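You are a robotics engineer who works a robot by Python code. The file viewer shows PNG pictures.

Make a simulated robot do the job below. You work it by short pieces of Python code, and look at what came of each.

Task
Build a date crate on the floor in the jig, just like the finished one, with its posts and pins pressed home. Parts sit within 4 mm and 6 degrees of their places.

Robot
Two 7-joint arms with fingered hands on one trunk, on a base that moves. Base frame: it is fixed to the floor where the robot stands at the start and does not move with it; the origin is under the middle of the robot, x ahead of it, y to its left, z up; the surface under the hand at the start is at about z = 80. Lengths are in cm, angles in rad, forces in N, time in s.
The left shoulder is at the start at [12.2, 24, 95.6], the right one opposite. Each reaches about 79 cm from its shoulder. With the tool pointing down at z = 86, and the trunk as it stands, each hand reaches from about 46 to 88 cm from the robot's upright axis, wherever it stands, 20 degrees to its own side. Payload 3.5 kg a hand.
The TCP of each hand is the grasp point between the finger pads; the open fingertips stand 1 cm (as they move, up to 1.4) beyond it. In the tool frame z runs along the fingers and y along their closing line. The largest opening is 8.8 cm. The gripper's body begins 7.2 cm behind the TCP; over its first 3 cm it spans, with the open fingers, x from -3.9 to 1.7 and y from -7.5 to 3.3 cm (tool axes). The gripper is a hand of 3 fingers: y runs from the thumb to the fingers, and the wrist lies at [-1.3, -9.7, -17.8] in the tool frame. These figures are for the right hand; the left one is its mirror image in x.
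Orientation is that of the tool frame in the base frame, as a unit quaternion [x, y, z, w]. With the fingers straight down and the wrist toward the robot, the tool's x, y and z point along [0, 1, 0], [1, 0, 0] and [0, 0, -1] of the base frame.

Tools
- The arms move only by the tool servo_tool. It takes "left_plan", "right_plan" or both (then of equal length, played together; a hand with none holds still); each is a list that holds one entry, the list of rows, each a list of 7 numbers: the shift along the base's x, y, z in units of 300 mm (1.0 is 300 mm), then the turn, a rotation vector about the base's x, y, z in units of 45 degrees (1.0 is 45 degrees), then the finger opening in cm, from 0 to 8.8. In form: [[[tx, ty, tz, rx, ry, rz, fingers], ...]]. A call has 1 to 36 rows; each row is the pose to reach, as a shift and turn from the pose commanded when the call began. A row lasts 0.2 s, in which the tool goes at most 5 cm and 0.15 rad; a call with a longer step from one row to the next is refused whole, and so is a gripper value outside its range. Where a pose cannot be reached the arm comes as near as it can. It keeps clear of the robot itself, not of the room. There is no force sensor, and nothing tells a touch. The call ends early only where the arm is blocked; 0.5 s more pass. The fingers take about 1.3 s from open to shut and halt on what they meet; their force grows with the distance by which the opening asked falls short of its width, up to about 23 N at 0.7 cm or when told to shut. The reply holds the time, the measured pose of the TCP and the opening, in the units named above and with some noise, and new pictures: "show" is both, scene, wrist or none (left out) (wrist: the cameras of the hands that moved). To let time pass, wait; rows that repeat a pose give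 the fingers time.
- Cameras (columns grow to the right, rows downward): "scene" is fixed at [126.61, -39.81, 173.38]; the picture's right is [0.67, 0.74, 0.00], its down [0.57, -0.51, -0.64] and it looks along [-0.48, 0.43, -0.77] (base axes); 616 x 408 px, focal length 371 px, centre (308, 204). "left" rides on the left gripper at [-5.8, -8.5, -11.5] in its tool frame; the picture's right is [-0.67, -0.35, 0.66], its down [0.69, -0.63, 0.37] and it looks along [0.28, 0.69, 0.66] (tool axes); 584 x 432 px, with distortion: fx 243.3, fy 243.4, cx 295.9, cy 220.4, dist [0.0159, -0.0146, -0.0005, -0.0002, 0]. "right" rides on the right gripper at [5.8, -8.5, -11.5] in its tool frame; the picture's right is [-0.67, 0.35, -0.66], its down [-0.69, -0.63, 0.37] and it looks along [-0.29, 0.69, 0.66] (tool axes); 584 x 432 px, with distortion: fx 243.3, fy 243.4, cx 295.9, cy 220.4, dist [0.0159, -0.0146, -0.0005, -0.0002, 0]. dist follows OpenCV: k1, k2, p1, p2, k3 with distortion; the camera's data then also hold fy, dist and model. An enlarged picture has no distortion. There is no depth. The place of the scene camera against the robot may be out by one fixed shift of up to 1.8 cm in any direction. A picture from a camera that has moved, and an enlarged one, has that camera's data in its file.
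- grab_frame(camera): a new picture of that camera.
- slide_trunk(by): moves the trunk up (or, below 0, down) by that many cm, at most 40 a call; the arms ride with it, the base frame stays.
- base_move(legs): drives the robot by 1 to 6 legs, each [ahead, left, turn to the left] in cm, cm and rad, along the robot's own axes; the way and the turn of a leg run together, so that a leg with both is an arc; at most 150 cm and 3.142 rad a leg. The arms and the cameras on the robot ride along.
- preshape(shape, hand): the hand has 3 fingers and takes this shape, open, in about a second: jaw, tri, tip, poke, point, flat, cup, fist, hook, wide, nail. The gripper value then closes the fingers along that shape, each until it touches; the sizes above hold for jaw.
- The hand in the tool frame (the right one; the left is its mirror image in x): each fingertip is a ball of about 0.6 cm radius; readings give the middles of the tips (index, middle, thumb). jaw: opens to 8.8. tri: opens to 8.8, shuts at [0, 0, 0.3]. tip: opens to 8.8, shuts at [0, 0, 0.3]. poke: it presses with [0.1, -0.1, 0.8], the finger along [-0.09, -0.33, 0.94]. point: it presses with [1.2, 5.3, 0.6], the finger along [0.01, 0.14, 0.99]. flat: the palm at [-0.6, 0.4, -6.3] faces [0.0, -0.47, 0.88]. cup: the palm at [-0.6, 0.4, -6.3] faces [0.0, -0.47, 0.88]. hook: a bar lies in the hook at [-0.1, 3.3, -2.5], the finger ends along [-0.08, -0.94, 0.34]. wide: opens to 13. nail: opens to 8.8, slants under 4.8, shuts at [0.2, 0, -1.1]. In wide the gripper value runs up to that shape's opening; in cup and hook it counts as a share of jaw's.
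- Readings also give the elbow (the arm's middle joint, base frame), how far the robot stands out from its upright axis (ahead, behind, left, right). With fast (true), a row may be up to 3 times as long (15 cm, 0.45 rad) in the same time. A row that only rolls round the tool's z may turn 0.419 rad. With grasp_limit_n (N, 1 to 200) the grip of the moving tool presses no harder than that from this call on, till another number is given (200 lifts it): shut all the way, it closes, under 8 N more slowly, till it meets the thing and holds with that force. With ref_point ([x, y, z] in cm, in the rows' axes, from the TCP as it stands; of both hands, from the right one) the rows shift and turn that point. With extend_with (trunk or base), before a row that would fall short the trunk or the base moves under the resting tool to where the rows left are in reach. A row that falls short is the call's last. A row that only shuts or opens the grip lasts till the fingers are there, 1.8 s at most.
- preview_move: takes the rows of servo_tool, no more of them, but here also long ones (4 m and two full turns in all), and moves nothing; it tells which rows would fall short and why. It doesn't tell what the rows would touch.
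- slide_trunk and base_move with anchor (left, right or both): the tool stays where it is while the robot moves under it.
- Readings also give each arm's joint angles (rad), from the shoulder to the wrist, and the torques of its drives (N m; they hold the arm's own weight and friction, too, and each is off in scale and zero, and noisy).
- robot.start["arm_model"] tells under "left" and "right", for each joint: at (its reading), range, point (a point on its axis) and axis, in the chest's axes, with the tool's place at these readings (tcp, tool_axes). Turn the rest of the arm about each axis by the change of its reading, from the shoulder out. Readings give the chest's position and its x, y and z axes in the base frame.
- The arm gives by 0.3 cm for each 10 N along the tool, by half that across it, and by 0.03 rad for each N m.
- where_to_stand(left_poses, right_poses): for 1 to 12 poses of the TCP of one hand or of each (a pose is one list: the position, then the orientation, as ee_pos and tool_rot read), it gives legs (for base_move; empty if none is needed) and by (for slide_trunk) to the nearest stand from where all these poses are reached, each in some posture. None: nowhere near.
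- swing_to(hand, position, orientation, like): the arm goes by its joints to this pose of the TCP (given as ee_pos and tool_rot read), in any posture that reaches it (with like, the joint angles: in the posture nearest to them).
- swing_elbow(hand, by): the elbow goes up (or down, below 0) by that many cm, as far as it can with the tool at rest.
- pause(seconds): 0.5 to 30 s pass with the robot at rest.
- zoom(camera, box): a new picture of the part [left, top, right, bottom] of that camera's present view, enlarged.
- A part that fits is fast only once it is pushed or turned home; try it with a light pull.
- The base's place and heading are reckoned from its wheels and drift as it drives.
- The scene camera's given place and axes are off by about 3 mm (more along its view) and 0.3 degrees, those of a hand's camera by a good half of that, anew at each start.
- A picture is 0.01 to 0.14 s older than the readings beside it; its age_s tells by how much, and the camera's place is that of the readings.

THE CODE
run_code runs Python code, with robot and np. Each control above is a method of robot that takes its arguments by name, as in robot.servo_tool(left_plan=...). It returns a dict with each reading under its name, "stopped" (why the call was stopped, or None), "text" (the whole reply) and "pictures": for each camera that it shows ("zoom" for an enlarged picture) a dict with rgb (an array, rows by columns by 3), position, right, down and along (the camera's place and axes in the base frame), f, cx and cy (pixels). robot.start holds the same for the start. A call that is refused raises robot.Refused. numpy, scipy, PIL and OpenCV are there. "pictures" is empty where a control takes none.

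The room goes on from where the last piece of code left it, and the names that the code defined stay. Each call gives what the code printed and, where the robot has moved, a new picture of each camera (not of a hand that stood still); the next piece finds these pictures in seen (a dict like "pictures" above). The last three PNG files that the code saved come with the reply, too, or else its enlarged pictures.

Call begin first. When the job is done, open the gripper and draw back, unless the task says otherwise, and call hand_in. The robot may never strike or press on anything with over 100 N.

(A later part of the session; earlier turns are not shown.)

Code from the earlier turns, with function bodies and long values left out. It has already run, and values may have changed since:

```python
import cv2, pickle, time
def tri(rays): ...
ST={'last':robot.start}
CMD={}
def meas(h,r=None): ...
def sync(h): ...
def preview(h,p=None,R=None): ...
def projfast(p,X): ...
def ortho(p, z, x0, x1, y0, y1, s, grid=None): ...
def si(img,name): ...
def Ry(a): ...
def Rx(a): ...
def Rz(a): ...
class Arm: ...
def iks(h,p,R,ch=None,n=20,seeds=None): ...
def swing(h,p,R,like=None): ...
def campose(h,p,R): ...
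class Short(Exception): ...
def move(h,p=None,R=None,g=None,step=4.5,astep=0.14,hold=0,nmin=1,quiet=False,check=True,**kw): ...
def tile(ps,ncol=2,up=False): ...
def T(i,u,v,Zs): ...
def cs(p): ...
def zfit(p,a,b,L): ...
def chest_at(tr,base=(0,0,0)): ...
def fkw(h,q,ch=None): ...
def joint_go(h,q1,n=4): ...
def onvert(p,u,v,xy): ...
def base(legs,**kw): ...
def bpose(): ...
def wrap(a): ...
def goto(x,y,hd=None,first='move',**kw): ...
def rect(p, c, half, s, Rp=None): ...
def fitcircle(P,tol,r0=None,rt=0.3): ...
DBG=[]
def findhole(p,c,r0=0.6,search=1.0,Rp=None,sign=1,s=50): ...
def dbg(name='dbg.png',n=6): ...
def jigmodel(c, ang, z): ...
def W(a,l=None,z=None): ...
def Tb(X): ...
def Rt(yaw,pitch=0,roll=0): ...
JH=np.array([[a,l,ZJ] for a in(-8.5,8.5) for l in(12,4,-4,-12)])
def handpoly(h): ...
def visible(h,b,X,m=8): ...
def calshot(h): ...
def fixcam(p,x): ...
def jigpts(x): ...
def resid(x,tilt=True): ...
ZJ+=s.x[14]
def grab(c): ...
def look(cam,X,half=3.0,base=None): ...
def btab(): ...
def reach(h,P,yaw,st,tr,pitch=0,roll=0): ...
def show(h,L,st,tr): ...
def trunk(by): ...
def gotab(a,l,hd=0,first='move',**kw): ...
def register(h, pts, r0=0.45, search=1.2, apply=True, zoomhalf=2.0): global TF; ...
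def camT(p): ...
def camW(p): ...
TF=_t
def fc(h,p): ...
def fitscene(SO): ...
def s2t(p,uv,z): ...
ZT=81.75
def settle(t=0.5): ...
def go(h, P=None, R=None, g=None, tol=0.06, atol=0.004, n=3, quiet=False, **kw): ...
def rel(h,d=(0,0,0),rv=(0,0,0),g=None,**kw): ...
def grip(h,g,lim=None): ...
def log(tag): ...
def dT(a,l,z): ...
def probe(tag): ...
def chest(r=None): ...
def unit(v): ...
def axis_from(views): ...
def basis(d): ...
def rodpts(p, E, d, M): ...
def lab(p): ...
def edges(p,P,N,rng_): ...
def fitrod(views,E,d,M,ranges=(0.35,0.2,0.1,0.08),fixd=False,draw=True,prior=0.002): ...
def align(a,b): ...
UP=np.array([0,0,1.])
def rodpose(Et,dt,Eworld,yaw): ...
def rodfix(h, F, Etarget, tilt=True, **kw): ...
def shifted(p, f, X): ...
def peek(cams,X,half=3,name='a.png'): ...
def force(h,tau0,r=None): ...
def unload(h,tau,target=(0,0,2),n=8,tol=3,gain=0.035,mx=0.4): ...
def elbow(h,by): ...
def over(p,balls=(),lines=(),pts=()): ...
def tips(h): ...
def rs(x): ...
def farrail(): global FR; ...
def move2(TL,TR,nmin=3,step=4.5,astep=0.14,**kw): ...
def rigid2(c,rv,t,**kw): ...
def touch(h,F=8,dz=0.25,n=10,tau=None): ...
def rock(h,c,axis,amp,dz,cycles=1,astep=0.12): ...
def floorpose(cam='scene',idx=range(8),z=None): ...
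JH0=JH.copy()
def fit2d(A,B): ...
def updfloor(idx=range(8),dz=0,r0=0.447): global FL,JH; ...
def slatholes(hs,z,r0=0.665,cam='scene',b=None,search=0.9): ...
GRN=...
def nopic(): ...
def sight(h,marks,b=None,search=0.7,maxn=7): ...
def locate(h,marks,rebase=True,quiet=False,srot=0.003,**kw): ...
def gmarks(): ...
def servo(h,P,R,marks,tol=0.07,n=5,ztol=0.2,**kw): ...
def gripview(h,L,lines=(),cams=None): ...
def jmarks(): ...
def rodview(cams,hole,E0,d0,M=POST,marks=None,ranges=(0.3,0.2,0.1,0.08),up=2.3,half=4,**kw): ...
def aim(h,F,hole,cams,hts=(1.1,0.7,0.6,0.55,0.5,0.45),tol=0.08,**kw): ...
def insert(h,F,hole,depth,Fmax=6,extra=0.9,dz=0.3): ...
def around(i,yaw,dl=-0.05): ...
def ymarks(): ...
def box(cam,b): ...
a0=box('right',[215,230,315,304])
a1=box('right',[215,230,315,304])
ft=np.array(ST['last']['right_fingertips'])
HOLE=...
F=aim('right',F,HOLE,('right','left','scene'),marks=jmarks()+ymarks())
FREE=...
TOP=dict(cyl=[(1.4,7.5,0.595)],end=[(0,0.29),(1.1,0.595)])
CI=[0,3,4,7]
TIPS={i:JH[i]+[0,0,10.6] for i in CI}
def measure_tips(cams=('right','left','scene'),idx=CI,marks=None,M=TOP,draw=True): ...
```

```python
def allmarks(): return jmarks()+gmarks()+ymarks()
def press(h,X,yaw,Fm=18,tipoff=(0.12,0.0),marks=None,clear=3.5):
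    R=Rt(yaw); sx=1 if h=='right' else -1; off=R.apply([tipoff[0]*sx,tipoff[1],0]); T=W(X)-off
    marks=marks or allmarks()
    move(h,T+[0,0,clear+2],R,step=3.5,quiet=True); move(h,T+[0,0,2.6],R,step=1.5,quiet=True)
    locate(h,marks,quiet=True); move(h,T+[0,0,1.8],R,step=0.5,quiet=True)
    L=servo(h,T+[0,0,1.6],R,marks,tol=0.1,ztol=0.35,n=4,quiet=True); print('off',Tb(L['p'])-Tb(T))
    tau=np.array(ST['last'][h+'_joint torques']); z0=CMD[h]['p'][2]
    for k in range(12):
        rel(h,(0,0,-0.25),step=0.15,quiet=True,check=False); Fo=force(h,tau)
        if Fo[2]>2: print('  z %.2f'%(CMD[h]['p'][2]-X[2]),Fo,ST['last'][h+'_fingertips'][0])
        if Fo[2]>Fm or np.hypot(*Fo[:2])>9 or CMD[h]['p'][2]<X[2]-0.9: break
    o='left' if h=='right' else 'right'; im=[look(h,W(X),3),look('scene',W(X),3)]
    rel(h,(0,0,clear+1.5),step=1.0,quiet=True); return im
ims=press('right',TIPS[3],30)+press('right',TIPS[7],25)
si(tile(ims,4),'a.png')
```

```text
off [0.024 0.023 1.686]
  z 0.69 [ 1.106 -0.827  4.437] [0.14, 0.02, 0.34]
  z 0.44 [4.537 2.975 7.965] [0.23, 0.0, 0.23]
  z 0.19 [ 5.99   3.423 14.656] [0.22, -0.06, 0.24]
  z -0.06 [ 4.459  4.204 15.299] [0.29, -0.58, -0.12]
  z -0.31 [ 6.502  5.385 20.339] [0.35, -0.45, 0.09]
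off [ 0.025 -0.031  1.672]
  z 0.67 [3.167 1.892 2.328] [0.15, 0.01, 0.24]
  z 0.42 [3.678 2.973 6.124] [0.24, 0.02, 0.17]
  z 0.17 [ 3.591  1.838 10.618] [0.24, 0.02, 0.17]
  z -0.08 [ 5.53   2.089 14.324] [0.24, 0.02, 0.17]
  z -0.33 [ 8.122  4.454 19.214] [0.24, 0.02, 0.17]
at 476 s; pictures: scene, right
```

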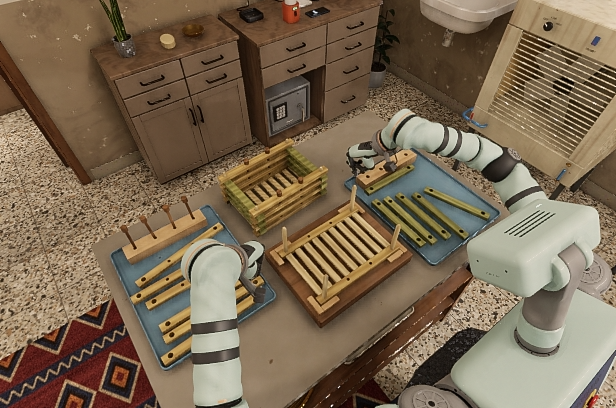

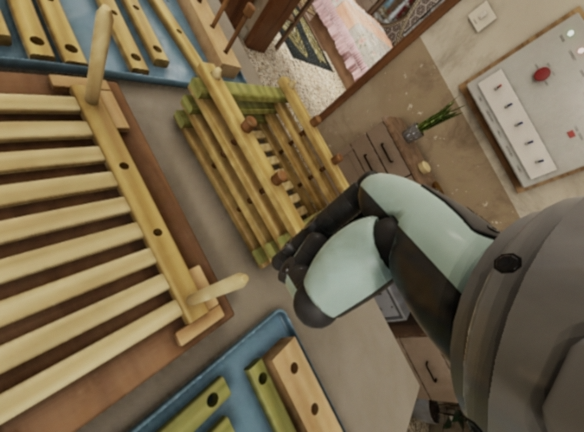

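```python
si(tile(ims,2),'b.png')
move('right',W(0,-15,104),Rt(40),step=3.5,quiet=True)
updfloor([1,2,5,6])
move('left',W(-2,36,104),Rt(-55),step=3.5,quiet=True)
for i in CI: TIPS[i]=JH[i]+[0,0,10.87]
print(preview('right',W(TIPS[0])+[0,0,4],Rt(85)))
ims=press('right',TIPS[0],85,Fm=15,tipoff=(0.12,0.05))
si(tile(ims,2),'a.png')
updfloor([1,2,5,6])
```

```text
floor [ 0.328 -0.005  0.592] n 4 res 0.006
every row is in reach
right fingertips at the last pose, as now bent (base frame): [[97.0, -9.4, 100.0], [96.1, -8.8, 104.2], [97.4, -9.0, 103.7]]
off [-0.141  0.066  1.64 ]
  z 0.64 [0.766 2.969 5.685] [0.19, -0.02, 0.25]
  z 0.39 [ 1.625  3.06  10.42 ] [0.22, -0.11, 0.21]
  z 0.14 [ 0.893  3.735 13.156] [0.22, -0.11, 0.21]
  z -0.11 [-4.282  1.938  3.551] [0.13, 0.36, 0.4]
  z -0.36 [-0.962  2.903  3.446] [0.18, 0.59, 0.42]
  z -0.61 [-0.373  7.123  3.808] [0.13, 0.27, 0.22]
  z -0.86 [-2.086  7.11   2.39 ] [0.34, 0.13, 0.32]
  z -1.11 [-3.839  9.367  3.399] [0.13, -0.08, 0.2]
floor [ 0.453 -0.182 -0.98 ] n 3 res 0.263
at 495 s; pictures: scene, right, left, b.png, a.png
```

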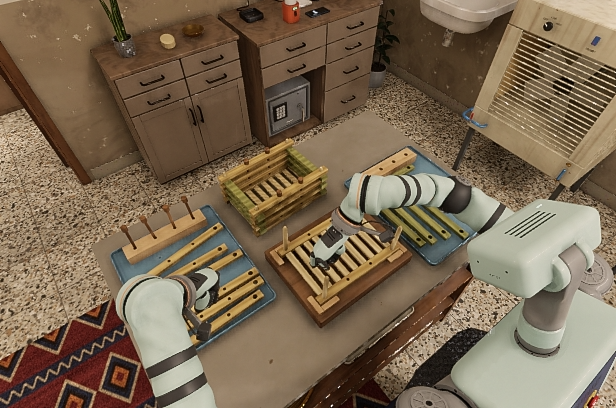

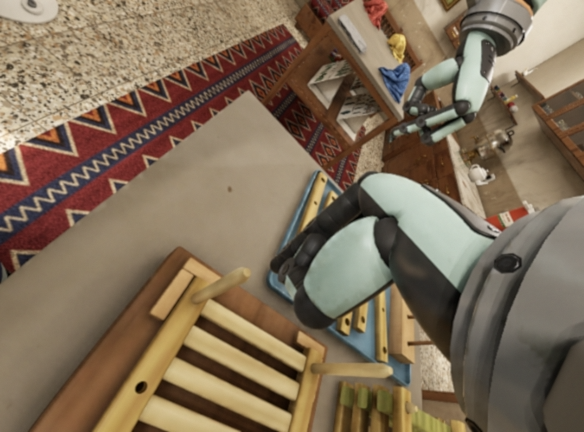

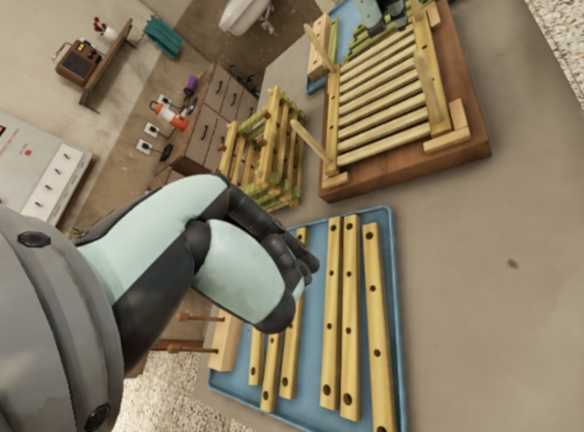

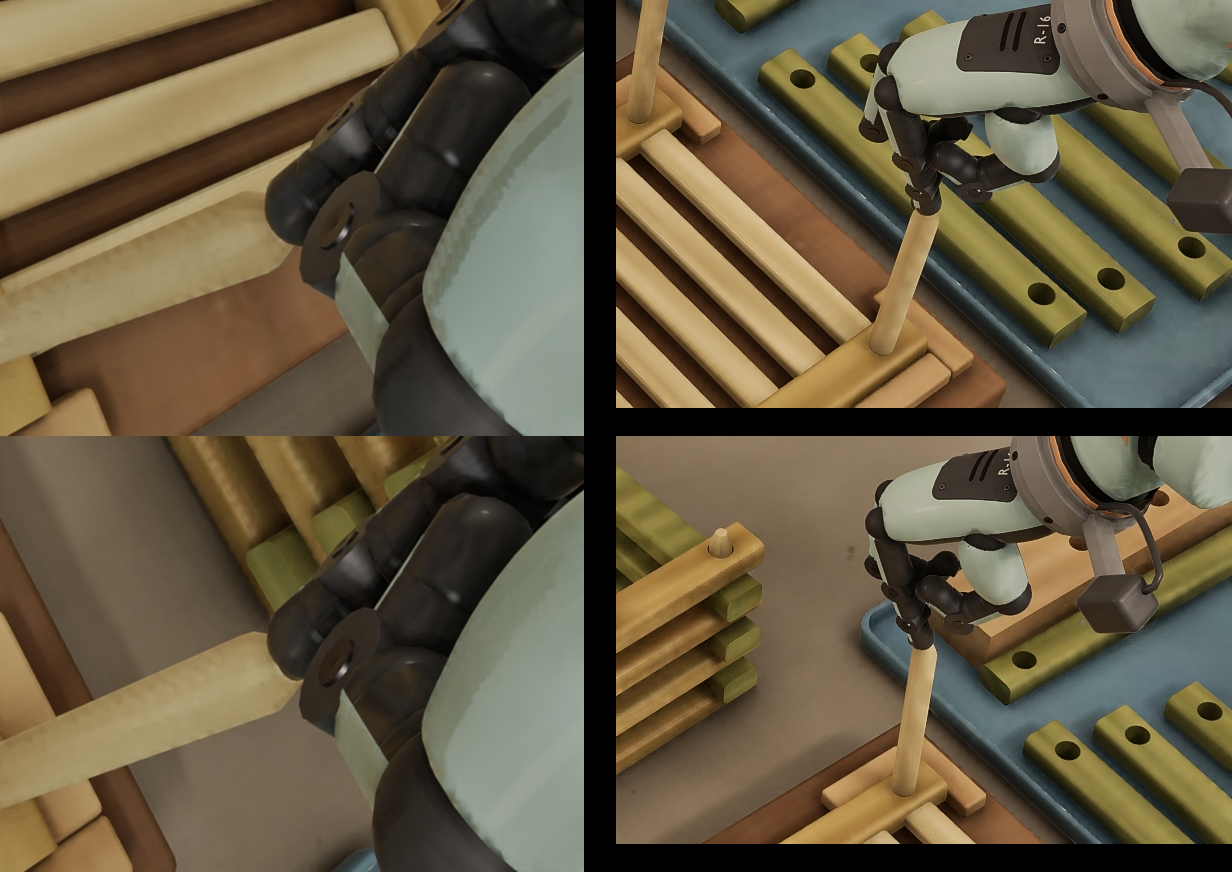

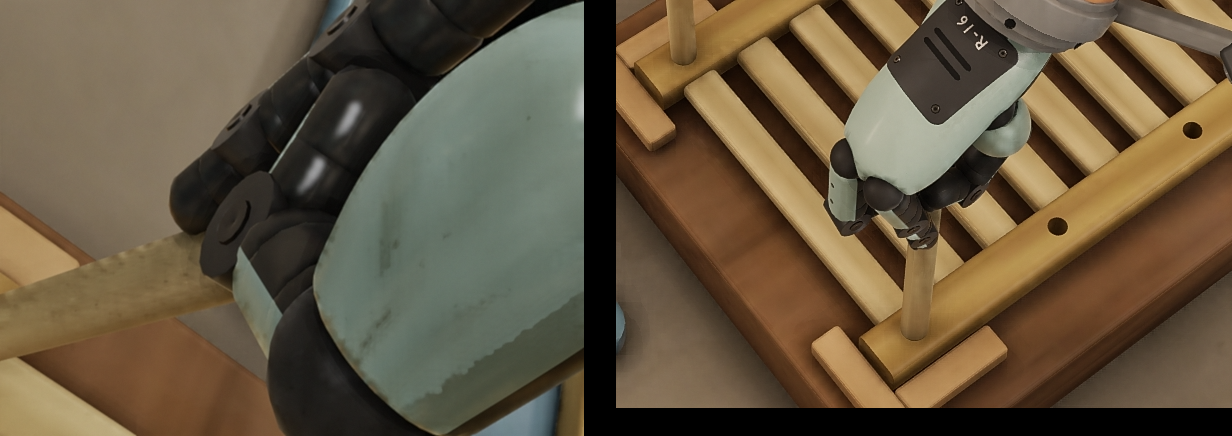

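```python
move('right',W(-2,-24,106),Rt(45),step=3.5,quiet=True)
move('left',W(-2,26,104),Rt(-55),step=3.5,quiet=True)
JH=JH0.copy(); JH[:,0]+=0.33
for k in range(2): updfloor([1,2,5,6])
for i in CI: TIPS[i]=JH[i]+[0,0,10.87]
measure_tips()
si(over(look('scene',W(0,0,88),16),pts=[W(X) for X in JH]),'b.png')
```

```text
floor [ 0.565 -0.202 -0.784] n 4 res 0.322
floor [ 0.564 -0.2   -0.8  ] n 4 res 0.321
right n 8 true [ -1.591 -23.905 105.818] true-meas [ 0.206 -0.057 -0.202] true-cmd [ 0.409  0.095 -0.182] rot [-0.    -0.003 -0.004] rot-cmd [ 0.    -0.001 -0.007] res 0.138
left n 8 true [ -2.183  26.059 103.878] true-meas [ 0.08  -0.029  0.088] true-cmd [-0.183  0.059 -0.122] rot [-0.008 -0.007  0.003] rot-cmd [0.008 0.013 0.005] res 0.231
0 tip-hole [ 0.247 -0.735  9.935] lean [ 0.144 -0.288] 0.022 [56, 32]
3 tip-hole [-0.518  0.028 10.853] lean [-0.063  0.04 ] 0.018 [69, 69]
4 tip-hole [-0.078 -0.309 10.974] lean [-0.031 -0.021] 0.023 [52, 69, 60]
7 tip-hole [-0.459  0.348 11.621] lean [-0.05   0.001] 0.035 [69, 69, 69]
at 499 s; pictures: scene, right, left, a.png, b.png
```

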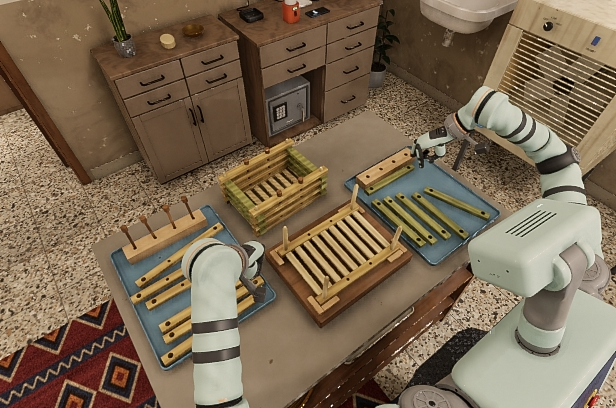

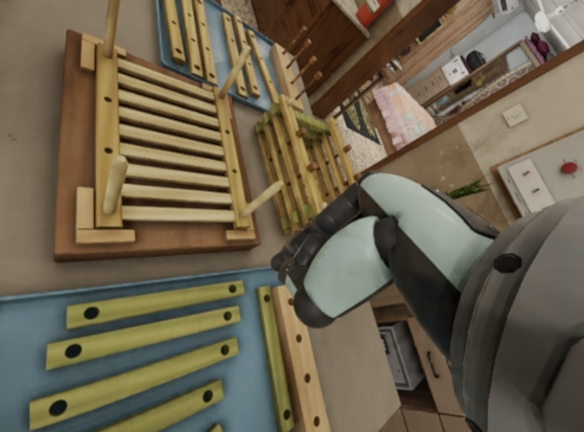

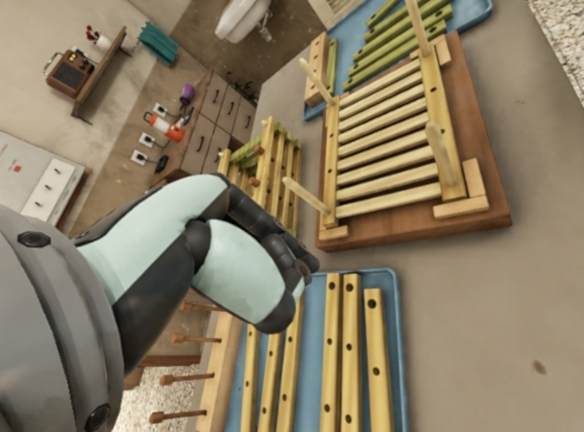

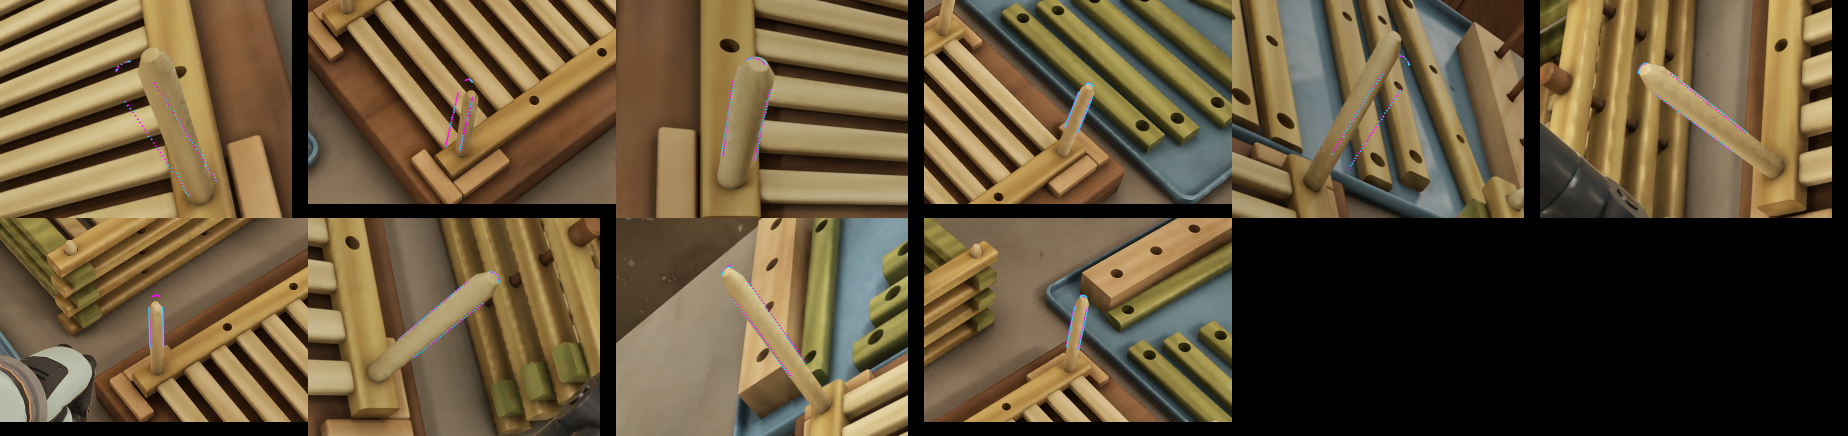

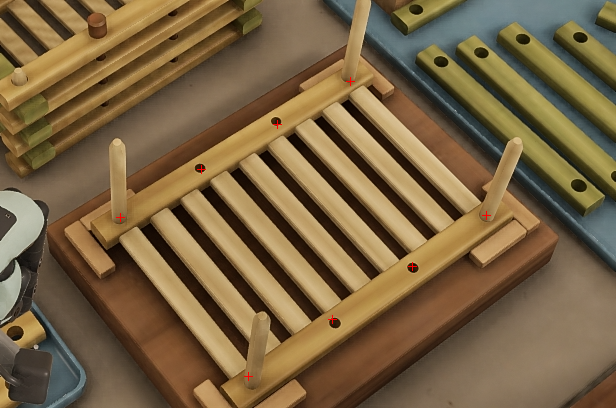

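```python
def holes3d(pts,cams=('scene','right','left'),r0=0.437,marks=None,search=1.0):
    B={c:grab(c) for c in cams}; cor={}
    for c in cams:
        if c=='scene': cor[c]=lambda z:z
        else:
            L=locate(c,marks or gmarks()+ymarks(),rebase=False,maxn=6,quiet=True); cor[c]=L['corr'] if L else (lambda z:z)
    out=[]
    for X in pts:
        Xw=W(X); rays=[]
        for c in cams:
            if visible(c,B[c],Xw):
                f=findhole(cor[c](look(c,Xw,2,B[c])),Xw,r0,search)
                if f['q']>0.7 and abs(f['r']/r0-1)<0.15: rays.append(f['ray'])
        if len(rays)>1: P,e=tri(rays); out.append(Tb(P)); print(Tb(P),len(rays),round(max(e),3))
        else: out.append(None); print('not seen',len(rays))
    DBG.clear(); return out
H3=holes3d([JH0[1]+[0.3,0,0],JH0[2]+[0.3,0,0],JH0[5]+[0.3,0,0.8],JH0[6]+[0.3,0,0.8]])
V=[look('left',W(9,12,85),3.5),look('left',W(-8.5,12,85),3.5),look('right',W(9,-12,85),3.5),look('right',W(-8.5,-12,85),3.5),look('scene',W(9,12,85),3.5),look('scene',W(9,-12,85),3.5)]
si(tile(V,3),'a.png')
```

```text
[-8.197  3.952 85.355] 3 0.019
[-8.143 -4.053 85.391] 3 0.024
[ 8.812  4.046 86.261] 3 0.06
[ 8.846 -3.951 86.291] 3 0.06
at 499 s; pictures: a.png
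```

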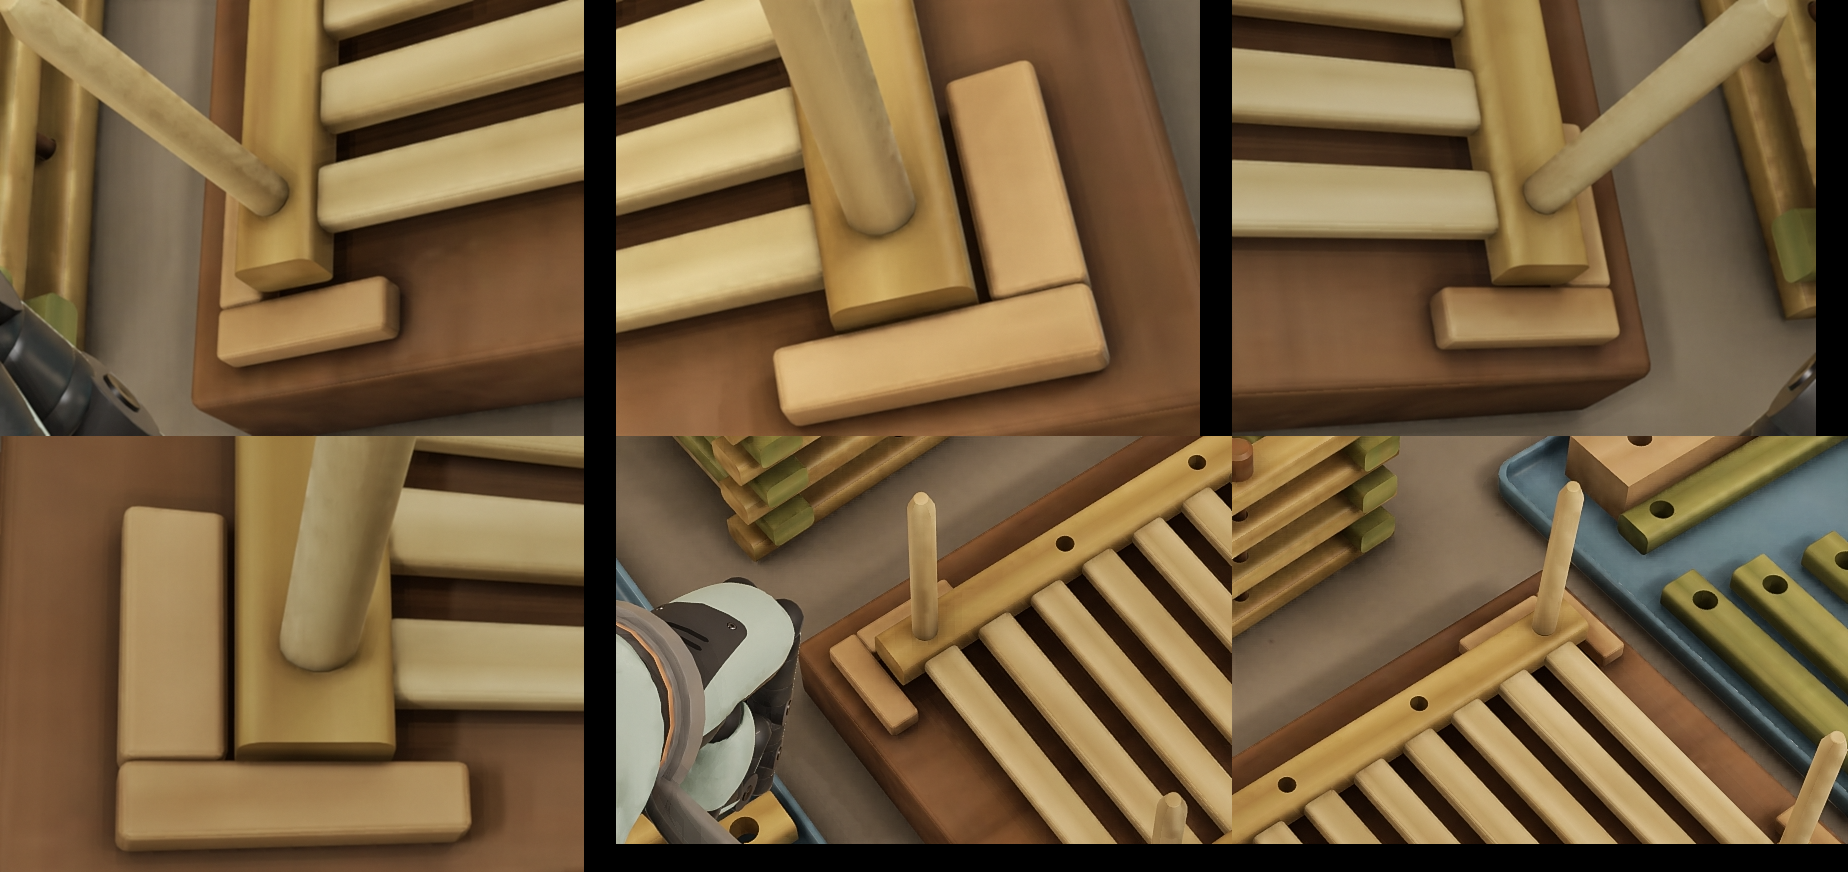

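```python
def segdist(a,b,c,d):
    t=np.linspace(0,1,25)[:,None]; P=a+(b-a)*t; Q=c+(d-c)*t
    return np.linalg.norm(P[:,None]-Q[None],axis=2).min()
def clearance(h,p=None,R=None,el=None):
    if p is None: p,R=meas(h); el=np.array(ST['last'][h+'_elbow'])
    sx=1 if h=='right' else -1; w=p+R.apply([-1.3*sx,-9.7,-17.8]); cam=p+R.apply([5.8*sx,-8.5,-11.5]); hb=p+R.apply([-1.1*sx,-2.5,-8.5]); out={}
    for n,a,b,r in[('fore',el,w,4.5),('hand',w,hb,4.3),('cam',cam,cam+1e-3,2.8)]:
        out[n]=round(min(segdist(a,b,W(JH0[i]),W(JH0[i]+[0,0,11])) for i in CI)-r-0.6,1)
    return out
def keep_trunk(by):
    old={h:dict(CMD[h]) for h in CMD}; trunk(by)
trunk(5)
move('left',W(-2,26,104),Rt(-55),step=3.5,quiet=True)
move('right',W(8,-2,103),Rt(15),step=3.5,quiet=True)
move('right',W(11.4,0,92),Rt(15),step=2); print(clearance('right'),Tb(ST['last']['right_elbow']),ST['last']['right_joint angles'])
move('right',W(11.4,0,87.5),Rt(15),step=1.5); print(clearance('right'),Tb(ST['last']['right_elbow']),ST['last']['right_joint angles'])
V=peek(('right','left','scene'),W(10.5,0,86),4)
```

```text
trunk [-15.3, 30.2] None [140.37, 6.16, 106.94]
right t=504.6 pos=[78.21  3.68 92.18] err=[ 0.392 -0.064  0.18 ] roterr=[-0.    -0.     0.004] grip=0.01 stopped=None
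{'fore': np.float64(8.0), 'hand': np.float64(6.3), 'cam': np.float64(10.0)} [-14.776 -25.328 108.12 ] [1.803, 0.401, -1.208, 1.082, 1.466, -1.428, 1.267]
right t=505.7 pos=[78.05  3.75 87.49] err=[ 0.232  0.006 -0.01 ] roterr=[0.001 0.002 0.004] grip=0.01 stopped=None
{'fore': np.float64(4.6), 'hand': np.float64(5.1), 'cam': np.float64(8.1)} [-15.126 -25.337 105.88 ] [1.726, 0.379, -1.251, 1.072, 1.375, -1.332, 1.265]
at 506 s; pictures: scene, right, a.png
```

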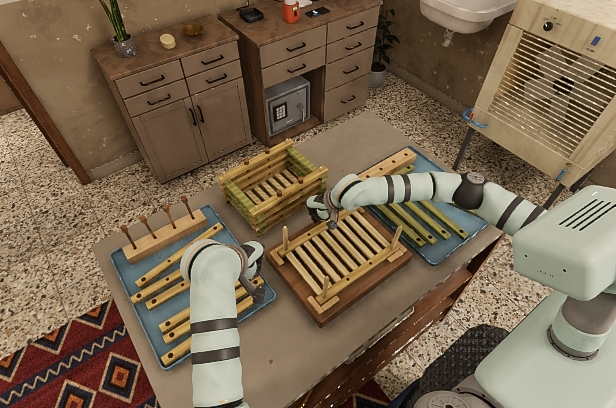

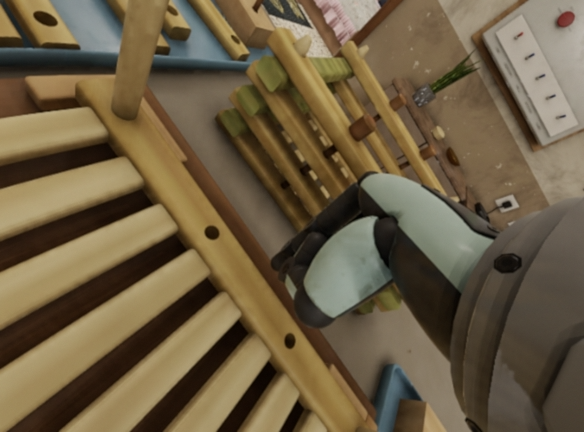

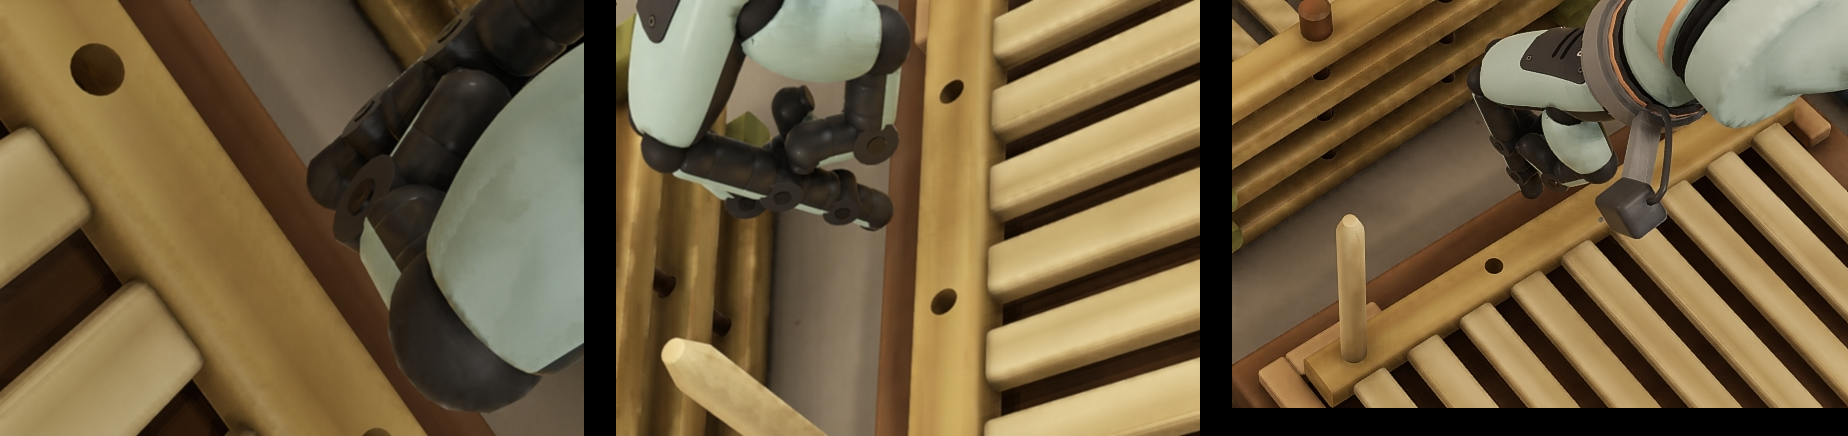

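```python
move('right',W(11.3,0,86.0),Rt(15,-10),step=0.6,astep=0.06)
tau0=np.array(ST['last']['right_joint torques'])
def farz():
    X=W(8.8,4,85.8); rays=[]
    for c in('scene','left'):
        f=findhole(look(c,X,2),X,0.437,1.0); rays.append(f['ray'])
    DBG.clear(); return Tb(tri(rays)[0])
print(farz())
for k in range(8):
    rel('right',dT(-0.2,0,0),nmin=2,quiet=True,check=False); Fo=force('right',tau0); X=farz(); print(Tb(CMD['right']['p']),Fo,X)
    if X[2]<85.65 or Fo[0]>6: break
V=peek(('right','left','scene'),W(10,0,86),6)
```

```text
right t=506.6 pos=[78.27  3.67 86.08] err=[ 0.352 -0.069  0.08 ] roterr=[0.001 0.001 0.003] grip=0.01 stopped=None
[ 8.776  4.085 86.335]
[11.1 -0.  86. ] [-1.477 -0.621  1.516] [ 8.794  4.069 86.298]
[10.9 -0.  86. ] [-0.975 -0.521  1.718] [ 8.705  4.098 85.405]
at 508 s; pictures: scene, right, a.png
```

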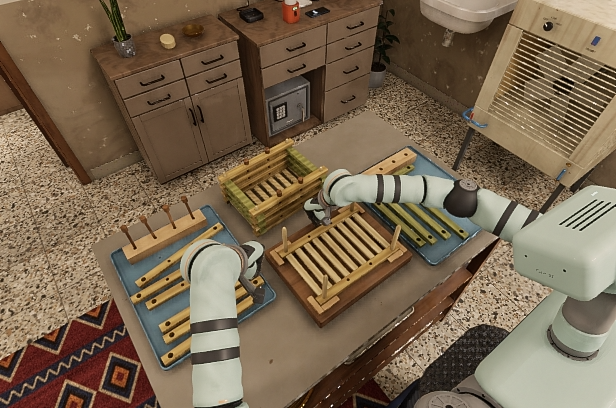

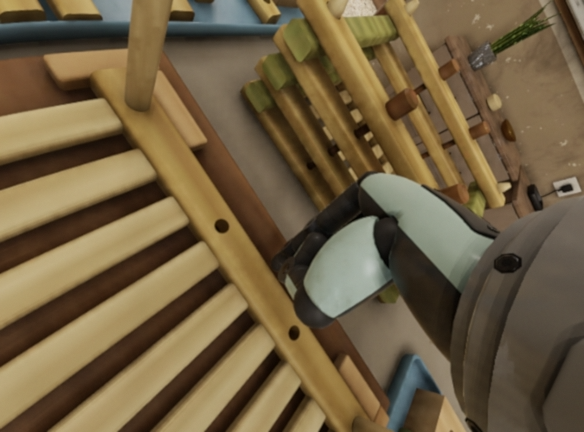

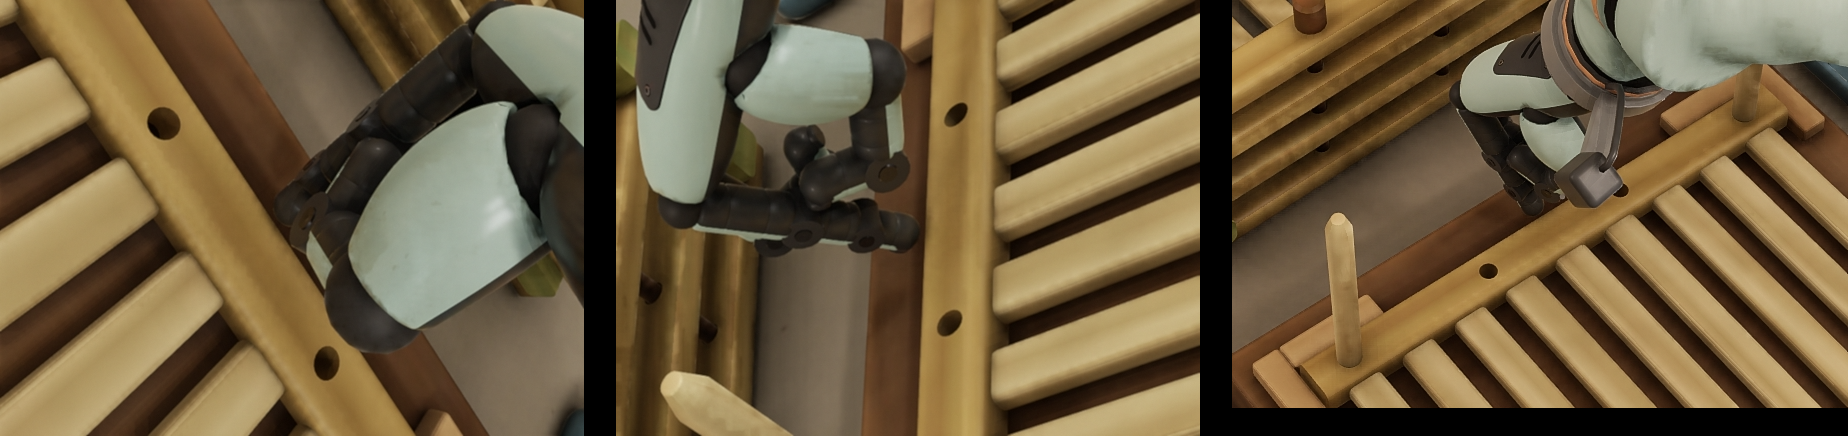

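```python
rel('right',dT(0.4,0,0.3),quiet=True); move('right',W(10,-1,101),Rt(15),step=2,quiet=True)
move('right',W(-2,-24,106),Rt(45),step=3.5,quiet=True)
JH=JH0.copy(); JH[:,0]+=0.25
updfloor([1,2,5,6])
for i in CI: TIPS[i]=JH[i]+[0,0,10.87]
measure_tips()
def press(h,X,yaw,Fm=18,pitch=20,marks=None,clear=3.5,ball=None):
    R=Rt(yaw,pitch); ball=np.array(ST['last'][h+'_fingertips'][0]) if ball is None else np.array(ball); T=W(X)-R.apply(ball)+[0,0,0.6]
    marks=marks or allmarks()
    move(h,T+[0,0,clear+2],R,step=3.5,quiet=True); move(h,T+[0,0,1.9],R,step=1.5,quiet=True)
    locate(h,marks,quiet=True); move(h,T+[0,0,1.1],R,step=0.5,quiet=True)
    L=servo(h,T+[0,0,0.8],R,marks,tol=0.08,ztol=0.35,n=5,quiet=True); print('off',Tb(L['p'])-Tb(T),'ball',ball)
    o='left' if h=='right' else 'right'; im=[look(h,W(X),2.5),look(o,W(X),2.5)]
    tau=np.array(ST['last'][h+'_joint torques']); best=0
    for k in range(12):
        rel(h,(0,0,-0.25),step=0.15,quiet=True,check=False); Fo=force(h,tau)
        if Fo[2]>2: print('  z %.2f'%(CMD[h]['p'][2]-T[2]),Fo,ST['last'][h+'_fingertips'][0])
        if Fo[2]>Fm or np.hypot(*Fo[:2])>6 or CMD[h]['p'][2]<T[2]-1.6 or Fo[2]<best-3: break
        best=max(best,Fo[2])
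    im+=[look(o,W(X),2.5)]
    rel(h,(0,0,clear+1.5),step=0.8,quiet=True); return im
print(ST['last']['left_fingertips'])
ims=press('left',TIPS[4],-5,Fm=16,ball=(-0.13,0.02,0.32))
si(tile(ims,3),'b.png')
```

```text
floor [0.219 0.041 0.335] n 4 res 0.002
right n 8 true [ -2.174 -23.946 105.954] true-meas [ 0.046  0.035 -0.096] true-cmd [-0.174  0.054 -0.046] rot [-0.004  0.001  0.001] rot-cmd [ 0.004 -0.006 -0.001] res 0.016
left n 8 true [ -2.227  25.945 104.353] true-meas [-0.027 -0.075  0.153] true-cmd [-0.227 -0.055  0.353] rot [-0.002 -0.003  0.   ] rot-cmd [-0.001 -0.002 -0.005] res 0.026
0 tip-hole [ 0.035 -0.041 10.77 ] lean [ 0.    -0.001] 0.004 [69, 69]
3 tip-hole [ 0.023  0.014 10.874] lean [0.001 0.007] 0.008 [69, 69]
4 tip-hole [ 0.029 -0.005 10.837] lean [ 0.002 -0.003] 0.011 [69, 69, 69]
7 tip-hole [-0.004 -0.008 10.9  ] lean [-0.001  0.   ] 0.008 [69, 69, 69]
[[-0.17, 0.0, 0.25], [0.82, -0.32, -3.94], [-0.42, -0.21, -3.36]]
off [-0.002  0.065  0.938] ball [-0.13  0.02  0.32]
  z -0.06 [-0.461  0.671  2.653] [-0.13, 0.13, 0.28]
  z -0.31 [-3.263  2.693  6.256] [-0.13, 0.13, 0.28]
  z -0.56 [-1.263  2.091 11.361] [-0.13, 0.13, 0.28]
  z -0.81 [-2.703  2.91  14.452] [-0.13, 0.13, 0.28]
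  z -1.06 [-2.01   3.321 18.253] [-0.13, 0.13, 0.28]
at 525 s; pictures: scene, right, left, a.png, b.png
```

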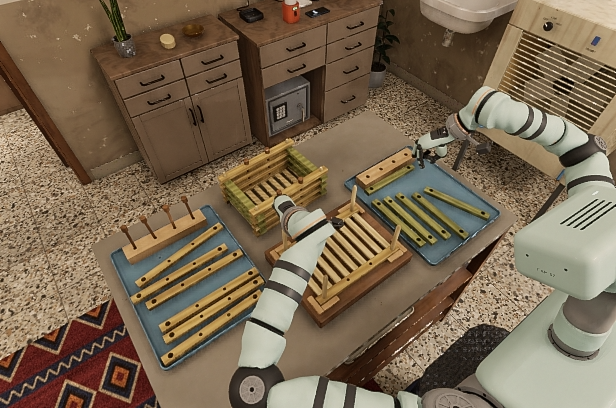

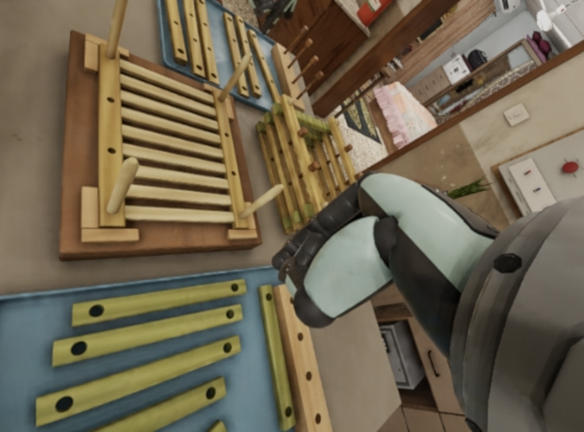

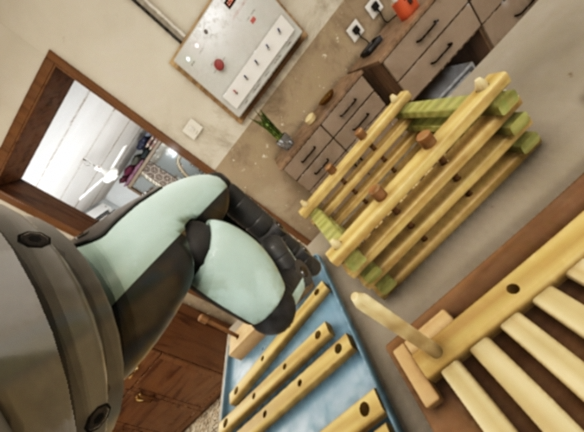

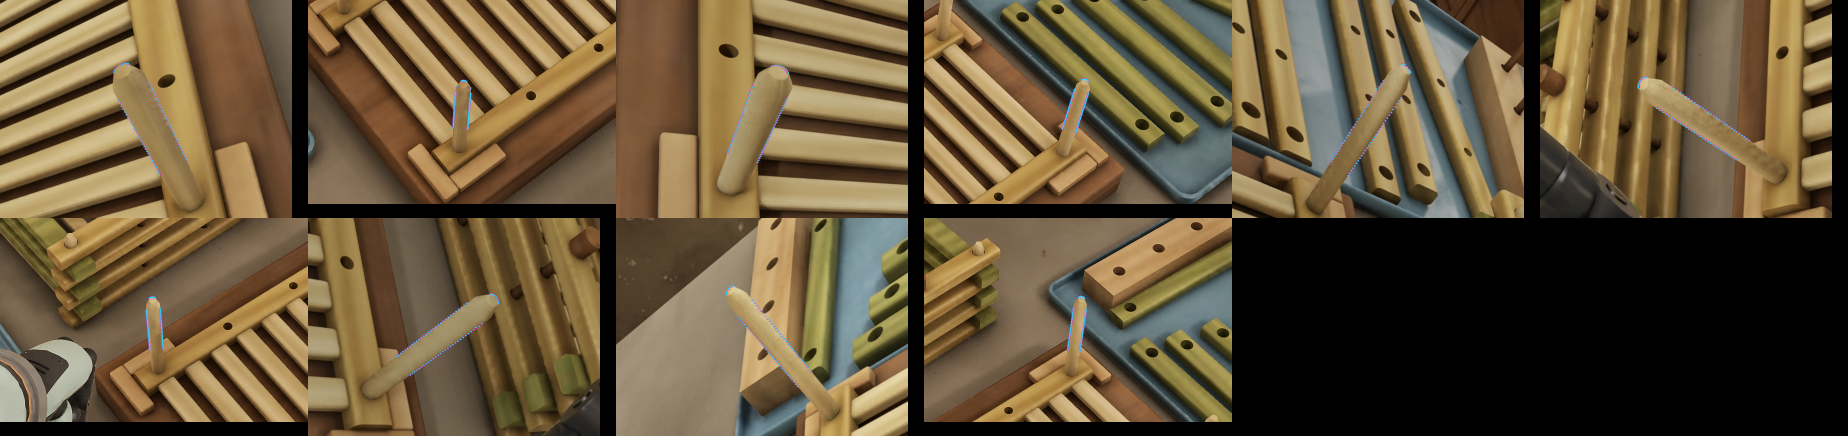

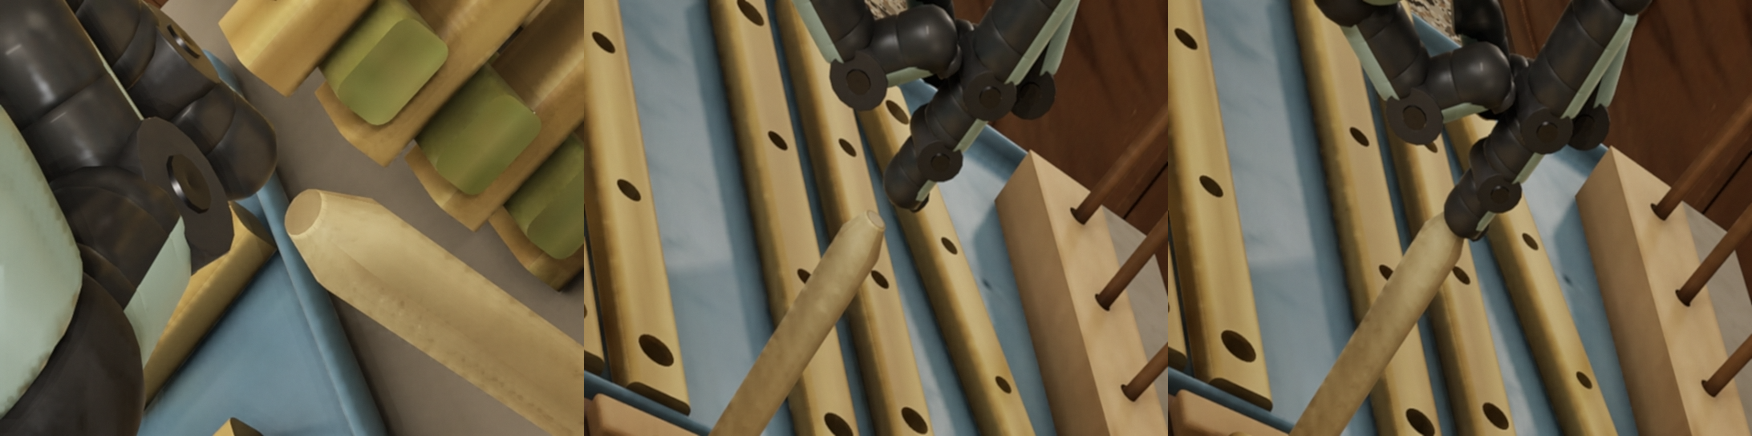

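```python
ims=press('left',TIPS[0]*[1,1,0]+[0,0,ZJ+10.85],-55,Fm=16,ball=(-0.13,0.1,0.3))
move('left',W(-4,34,106),Rt(-40),step=3.5,quiet=True)
updfloor([1,2,5,6])
si(tile(ims,3),'b.png')
```

```text
off [0.124 0.049 0.759] ball [-0.13  0.1   0.3 ]
  z 0.01 [-1.888  1.913  3.678] [-0.26, 0.01, 0.29]
  z -0.24 [-2.592  2.355  6.734] [-0.26, 0.13, 0.33]
  z -0.49 [-3.125  3.53  11.35 ] [-0.26, 0.13, 0.33]
  z -0.74 [-2.9    3.877 15.905] [-0.26, 0.13, 0.33]
  z -0.99 [-3.104  4.015 22.09 ] [-0.26, 0.13, 0.33]
floor [0.218 0.041 0.326] n 4 res 0.005
at 541 s; pictures: scene, left, b.png
```

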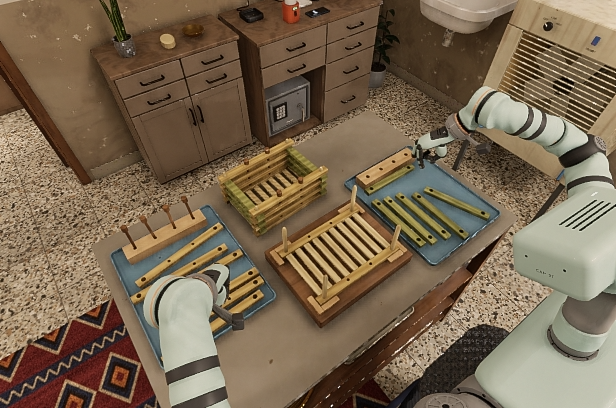

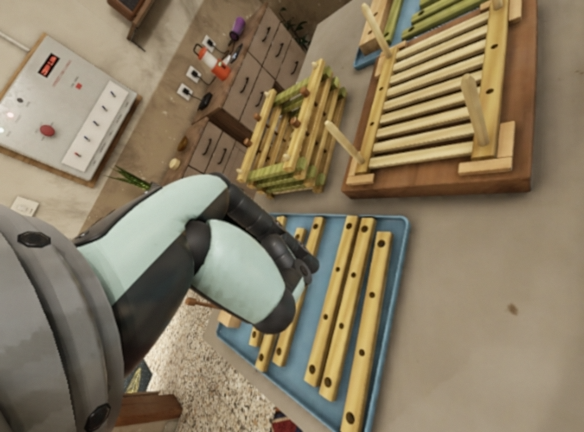

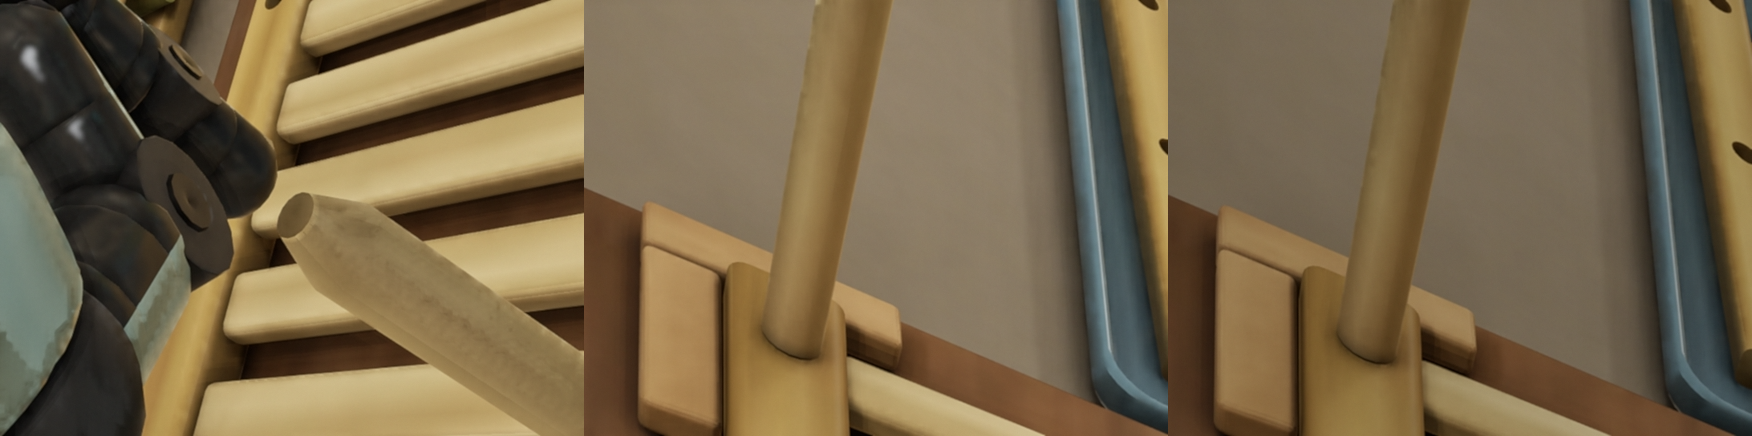

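```python
def worst(h,L,st,tr):
    out=[]
    for P,yaw in L:
        q,e,m,sv_,el=reach(h,P,yaw,st,tr); out.append((min(m,q[3]-0.45) if e<0.1 else -e,el[2]))
    return np.array(out)
LG=[((-6.35,-43.5,81.3),109.6),((-6.4,-35.3,81.3),90),((-0.8,-22.8,81.3),90),((0,-12,86.3),90),((0,-12,101),90),((0,12,86.3),90),((0,12,100),90)]
for st in [(-56,-4,0),(-56,4,0),(-58,-4,15),(-58,-6,25),(-58,-10,30),(-58,-14,35),(-58,-10,40)]:
    for tr in(4,9):
        w=worst('right',LG,st,tr); print(st,tr,np.round(w[:,0],2),np.round(w[:,1]))
z=look('right',W(7.7,-24.6,ZT),3); img,g=rect(z,W(5,-24.6,ZT-0.35),4,100,Rz(TF[2]).as_matrix()); 
print(ST['last']['stands out'],btab()); nopic()
```

```text
(-56, -4, 0) 4 [0.08 0.41 0.62 0.68 0.41 0.5  0.31] [ 95.  92.  92.  95. 103.  98. 106.]
(-56, -4, 0) 9 [0.27 0.56 0.74 0.8  0.55 0.22 0.17] [ 98.  95.  95.  98. 106. 103. 110.]
(-56, 4, 0) 4 [-1.25  0.3   0.5   0.57  0.27  0.8   0.65] [ 97.  93.  92.  94. 102.  96. 104.]
(-56, 4, 0) 9 [0.23 0.46 0.65 0.69 0.42 0.6  0.57] [100.  96.  95.  98. 105. 100. 107.]
(-58, -4, 15) 4 [0.02 0.35 0.56 0.63 0.32 0.87 0.73] [ 96.  92.  92.  94. 102.  96. 104.]
(-58, -4, 15) 9 [0.22 0.51 0.69 0.76 0.48 0.68 0.65] [ 98.  96.  95.  97. 105.  99. 107.]
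(-58, -6, 25) 4 [0.07 0.2  0.55 0.62 0.28 0.98 0.73] [100. 106.  92.  95. 102.  95. 103.]
(-58, -6, 25) 9 [-9.28  0.    0.69  0.76  0.45  0.89  0.85] [116. 115.  95.  98. 105.  99. 106.]
(-58, -10, 30) 4 [0.07 0.17 0.6  0.62 0.32 1.01 0.76] [103. 108.  92.  95. 102.  95. 103.]
(-58, -10, 30) 9 [-2.47  0.11  0.74  0.73  0.49  0.89  0.86] [114. 115.  96.  98. 105.  99. 106.]
(-58, -14, 35) 4 [0.06 0.11 0.29 0.58 0.35 1.02 0.8 ] [105. 110. 111.  95. 102.  95. 103.]
(-58, -14, 35) 9 [0.06 0.18 0.69 0.69 0.53 0.87 0.84] [113. 115.  96.  99. 105.  99. 106.]
(-58, -10, 40) 4 [-1.46 -1.12  0.25  0.36  0.19  0.8   0.7 ] [106. 111. 109. 111. 111.  96. 103.]
(-58, -10, 40) 9 [0.06 0.11 0.14 0.62 0.26 0.95 0.84] [110. 114. 116.  98. 118.  99. 106.]
[57.3, 25.6, 56.4, 54.8] [-55.632  -3.662   0.024]
at 541 s; pictures: none, as the robot has not moved
```

```python
def slatyaw(g,ref):
    d=g[0]-g[1]; a=np.degrees(np.arctan2(d[1],d[0]))+90
    return ref+((a-ref+90)%180-90)
def pick(h,g,ref,opening=3.4,shift=0.0,along=0.0,zg=81.4,marks=None,hover=92):
    yaw=slatyaw(g,ref); R=Rt(yaw); c=W(g.mean(0))+R.apply([along,shift,0]); marks=marks or allmarks()
    move(h,[c[0],c[1],hover],R,g=opening,step=3.5,astep=0.12,quiet=True)
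    move(h,[c[0],c[1],85],R,step=2,quiet=True); locate(h,marks,quiet=True)
    move(h,[c[0],c[1],83.3],R,step=0.7,quiet=True)
    L=servo(h,[c[0],c[1],83.0],R,marks,tol=0.15,ztol=0.4,n=3,quiet=True)
    tau=np.array(ST['last'][h+'_joint torques'])
    move(h,[c[0],c[1],zg],R,step=0.4,quiet=True); L=locate(h,marks,quiet=True) or L
    print('yaw %.1f'%yaw,'off(tool)',R.inv().apply(L['p']-[c[0],c[1],zg]),'F',force(h,tau),ST['last'][h+'_joint angles'],'elbow',Tb(ST['last'][h+'_elbow']),ST['last'][h+'_fingertips'])
    return L,tau
move('right',W(-4,-33,98),Rt(75),step=3.5,quiet=True)
ST['last']=robot.preshape(shape='tri',hand='right'); CMD['right']['g']=8.8
move('left',W(-2,24,104),Rt(-55),step=3.5,quiet=True)
L,tau0=pick('right',GRN[4],90)
gripview('right',L,cams=('scene',))
```

```text
yaw 89.9 off(tool) [-0.104  0.088 -0.47 ] F [ 0.572 -0.488  7.789] [0.855, 1.293, -0.597, 1.66, 2.407, -1.541, -0.719] elbow [-32.047 -54.083 100.75 ] [[0.71, 2.23, 0.24], [-0.66, 2.08, 0.17], [-0.03, -2.44, 0.22]]
at 551 s; pictures: scene, right, left, a.png
```

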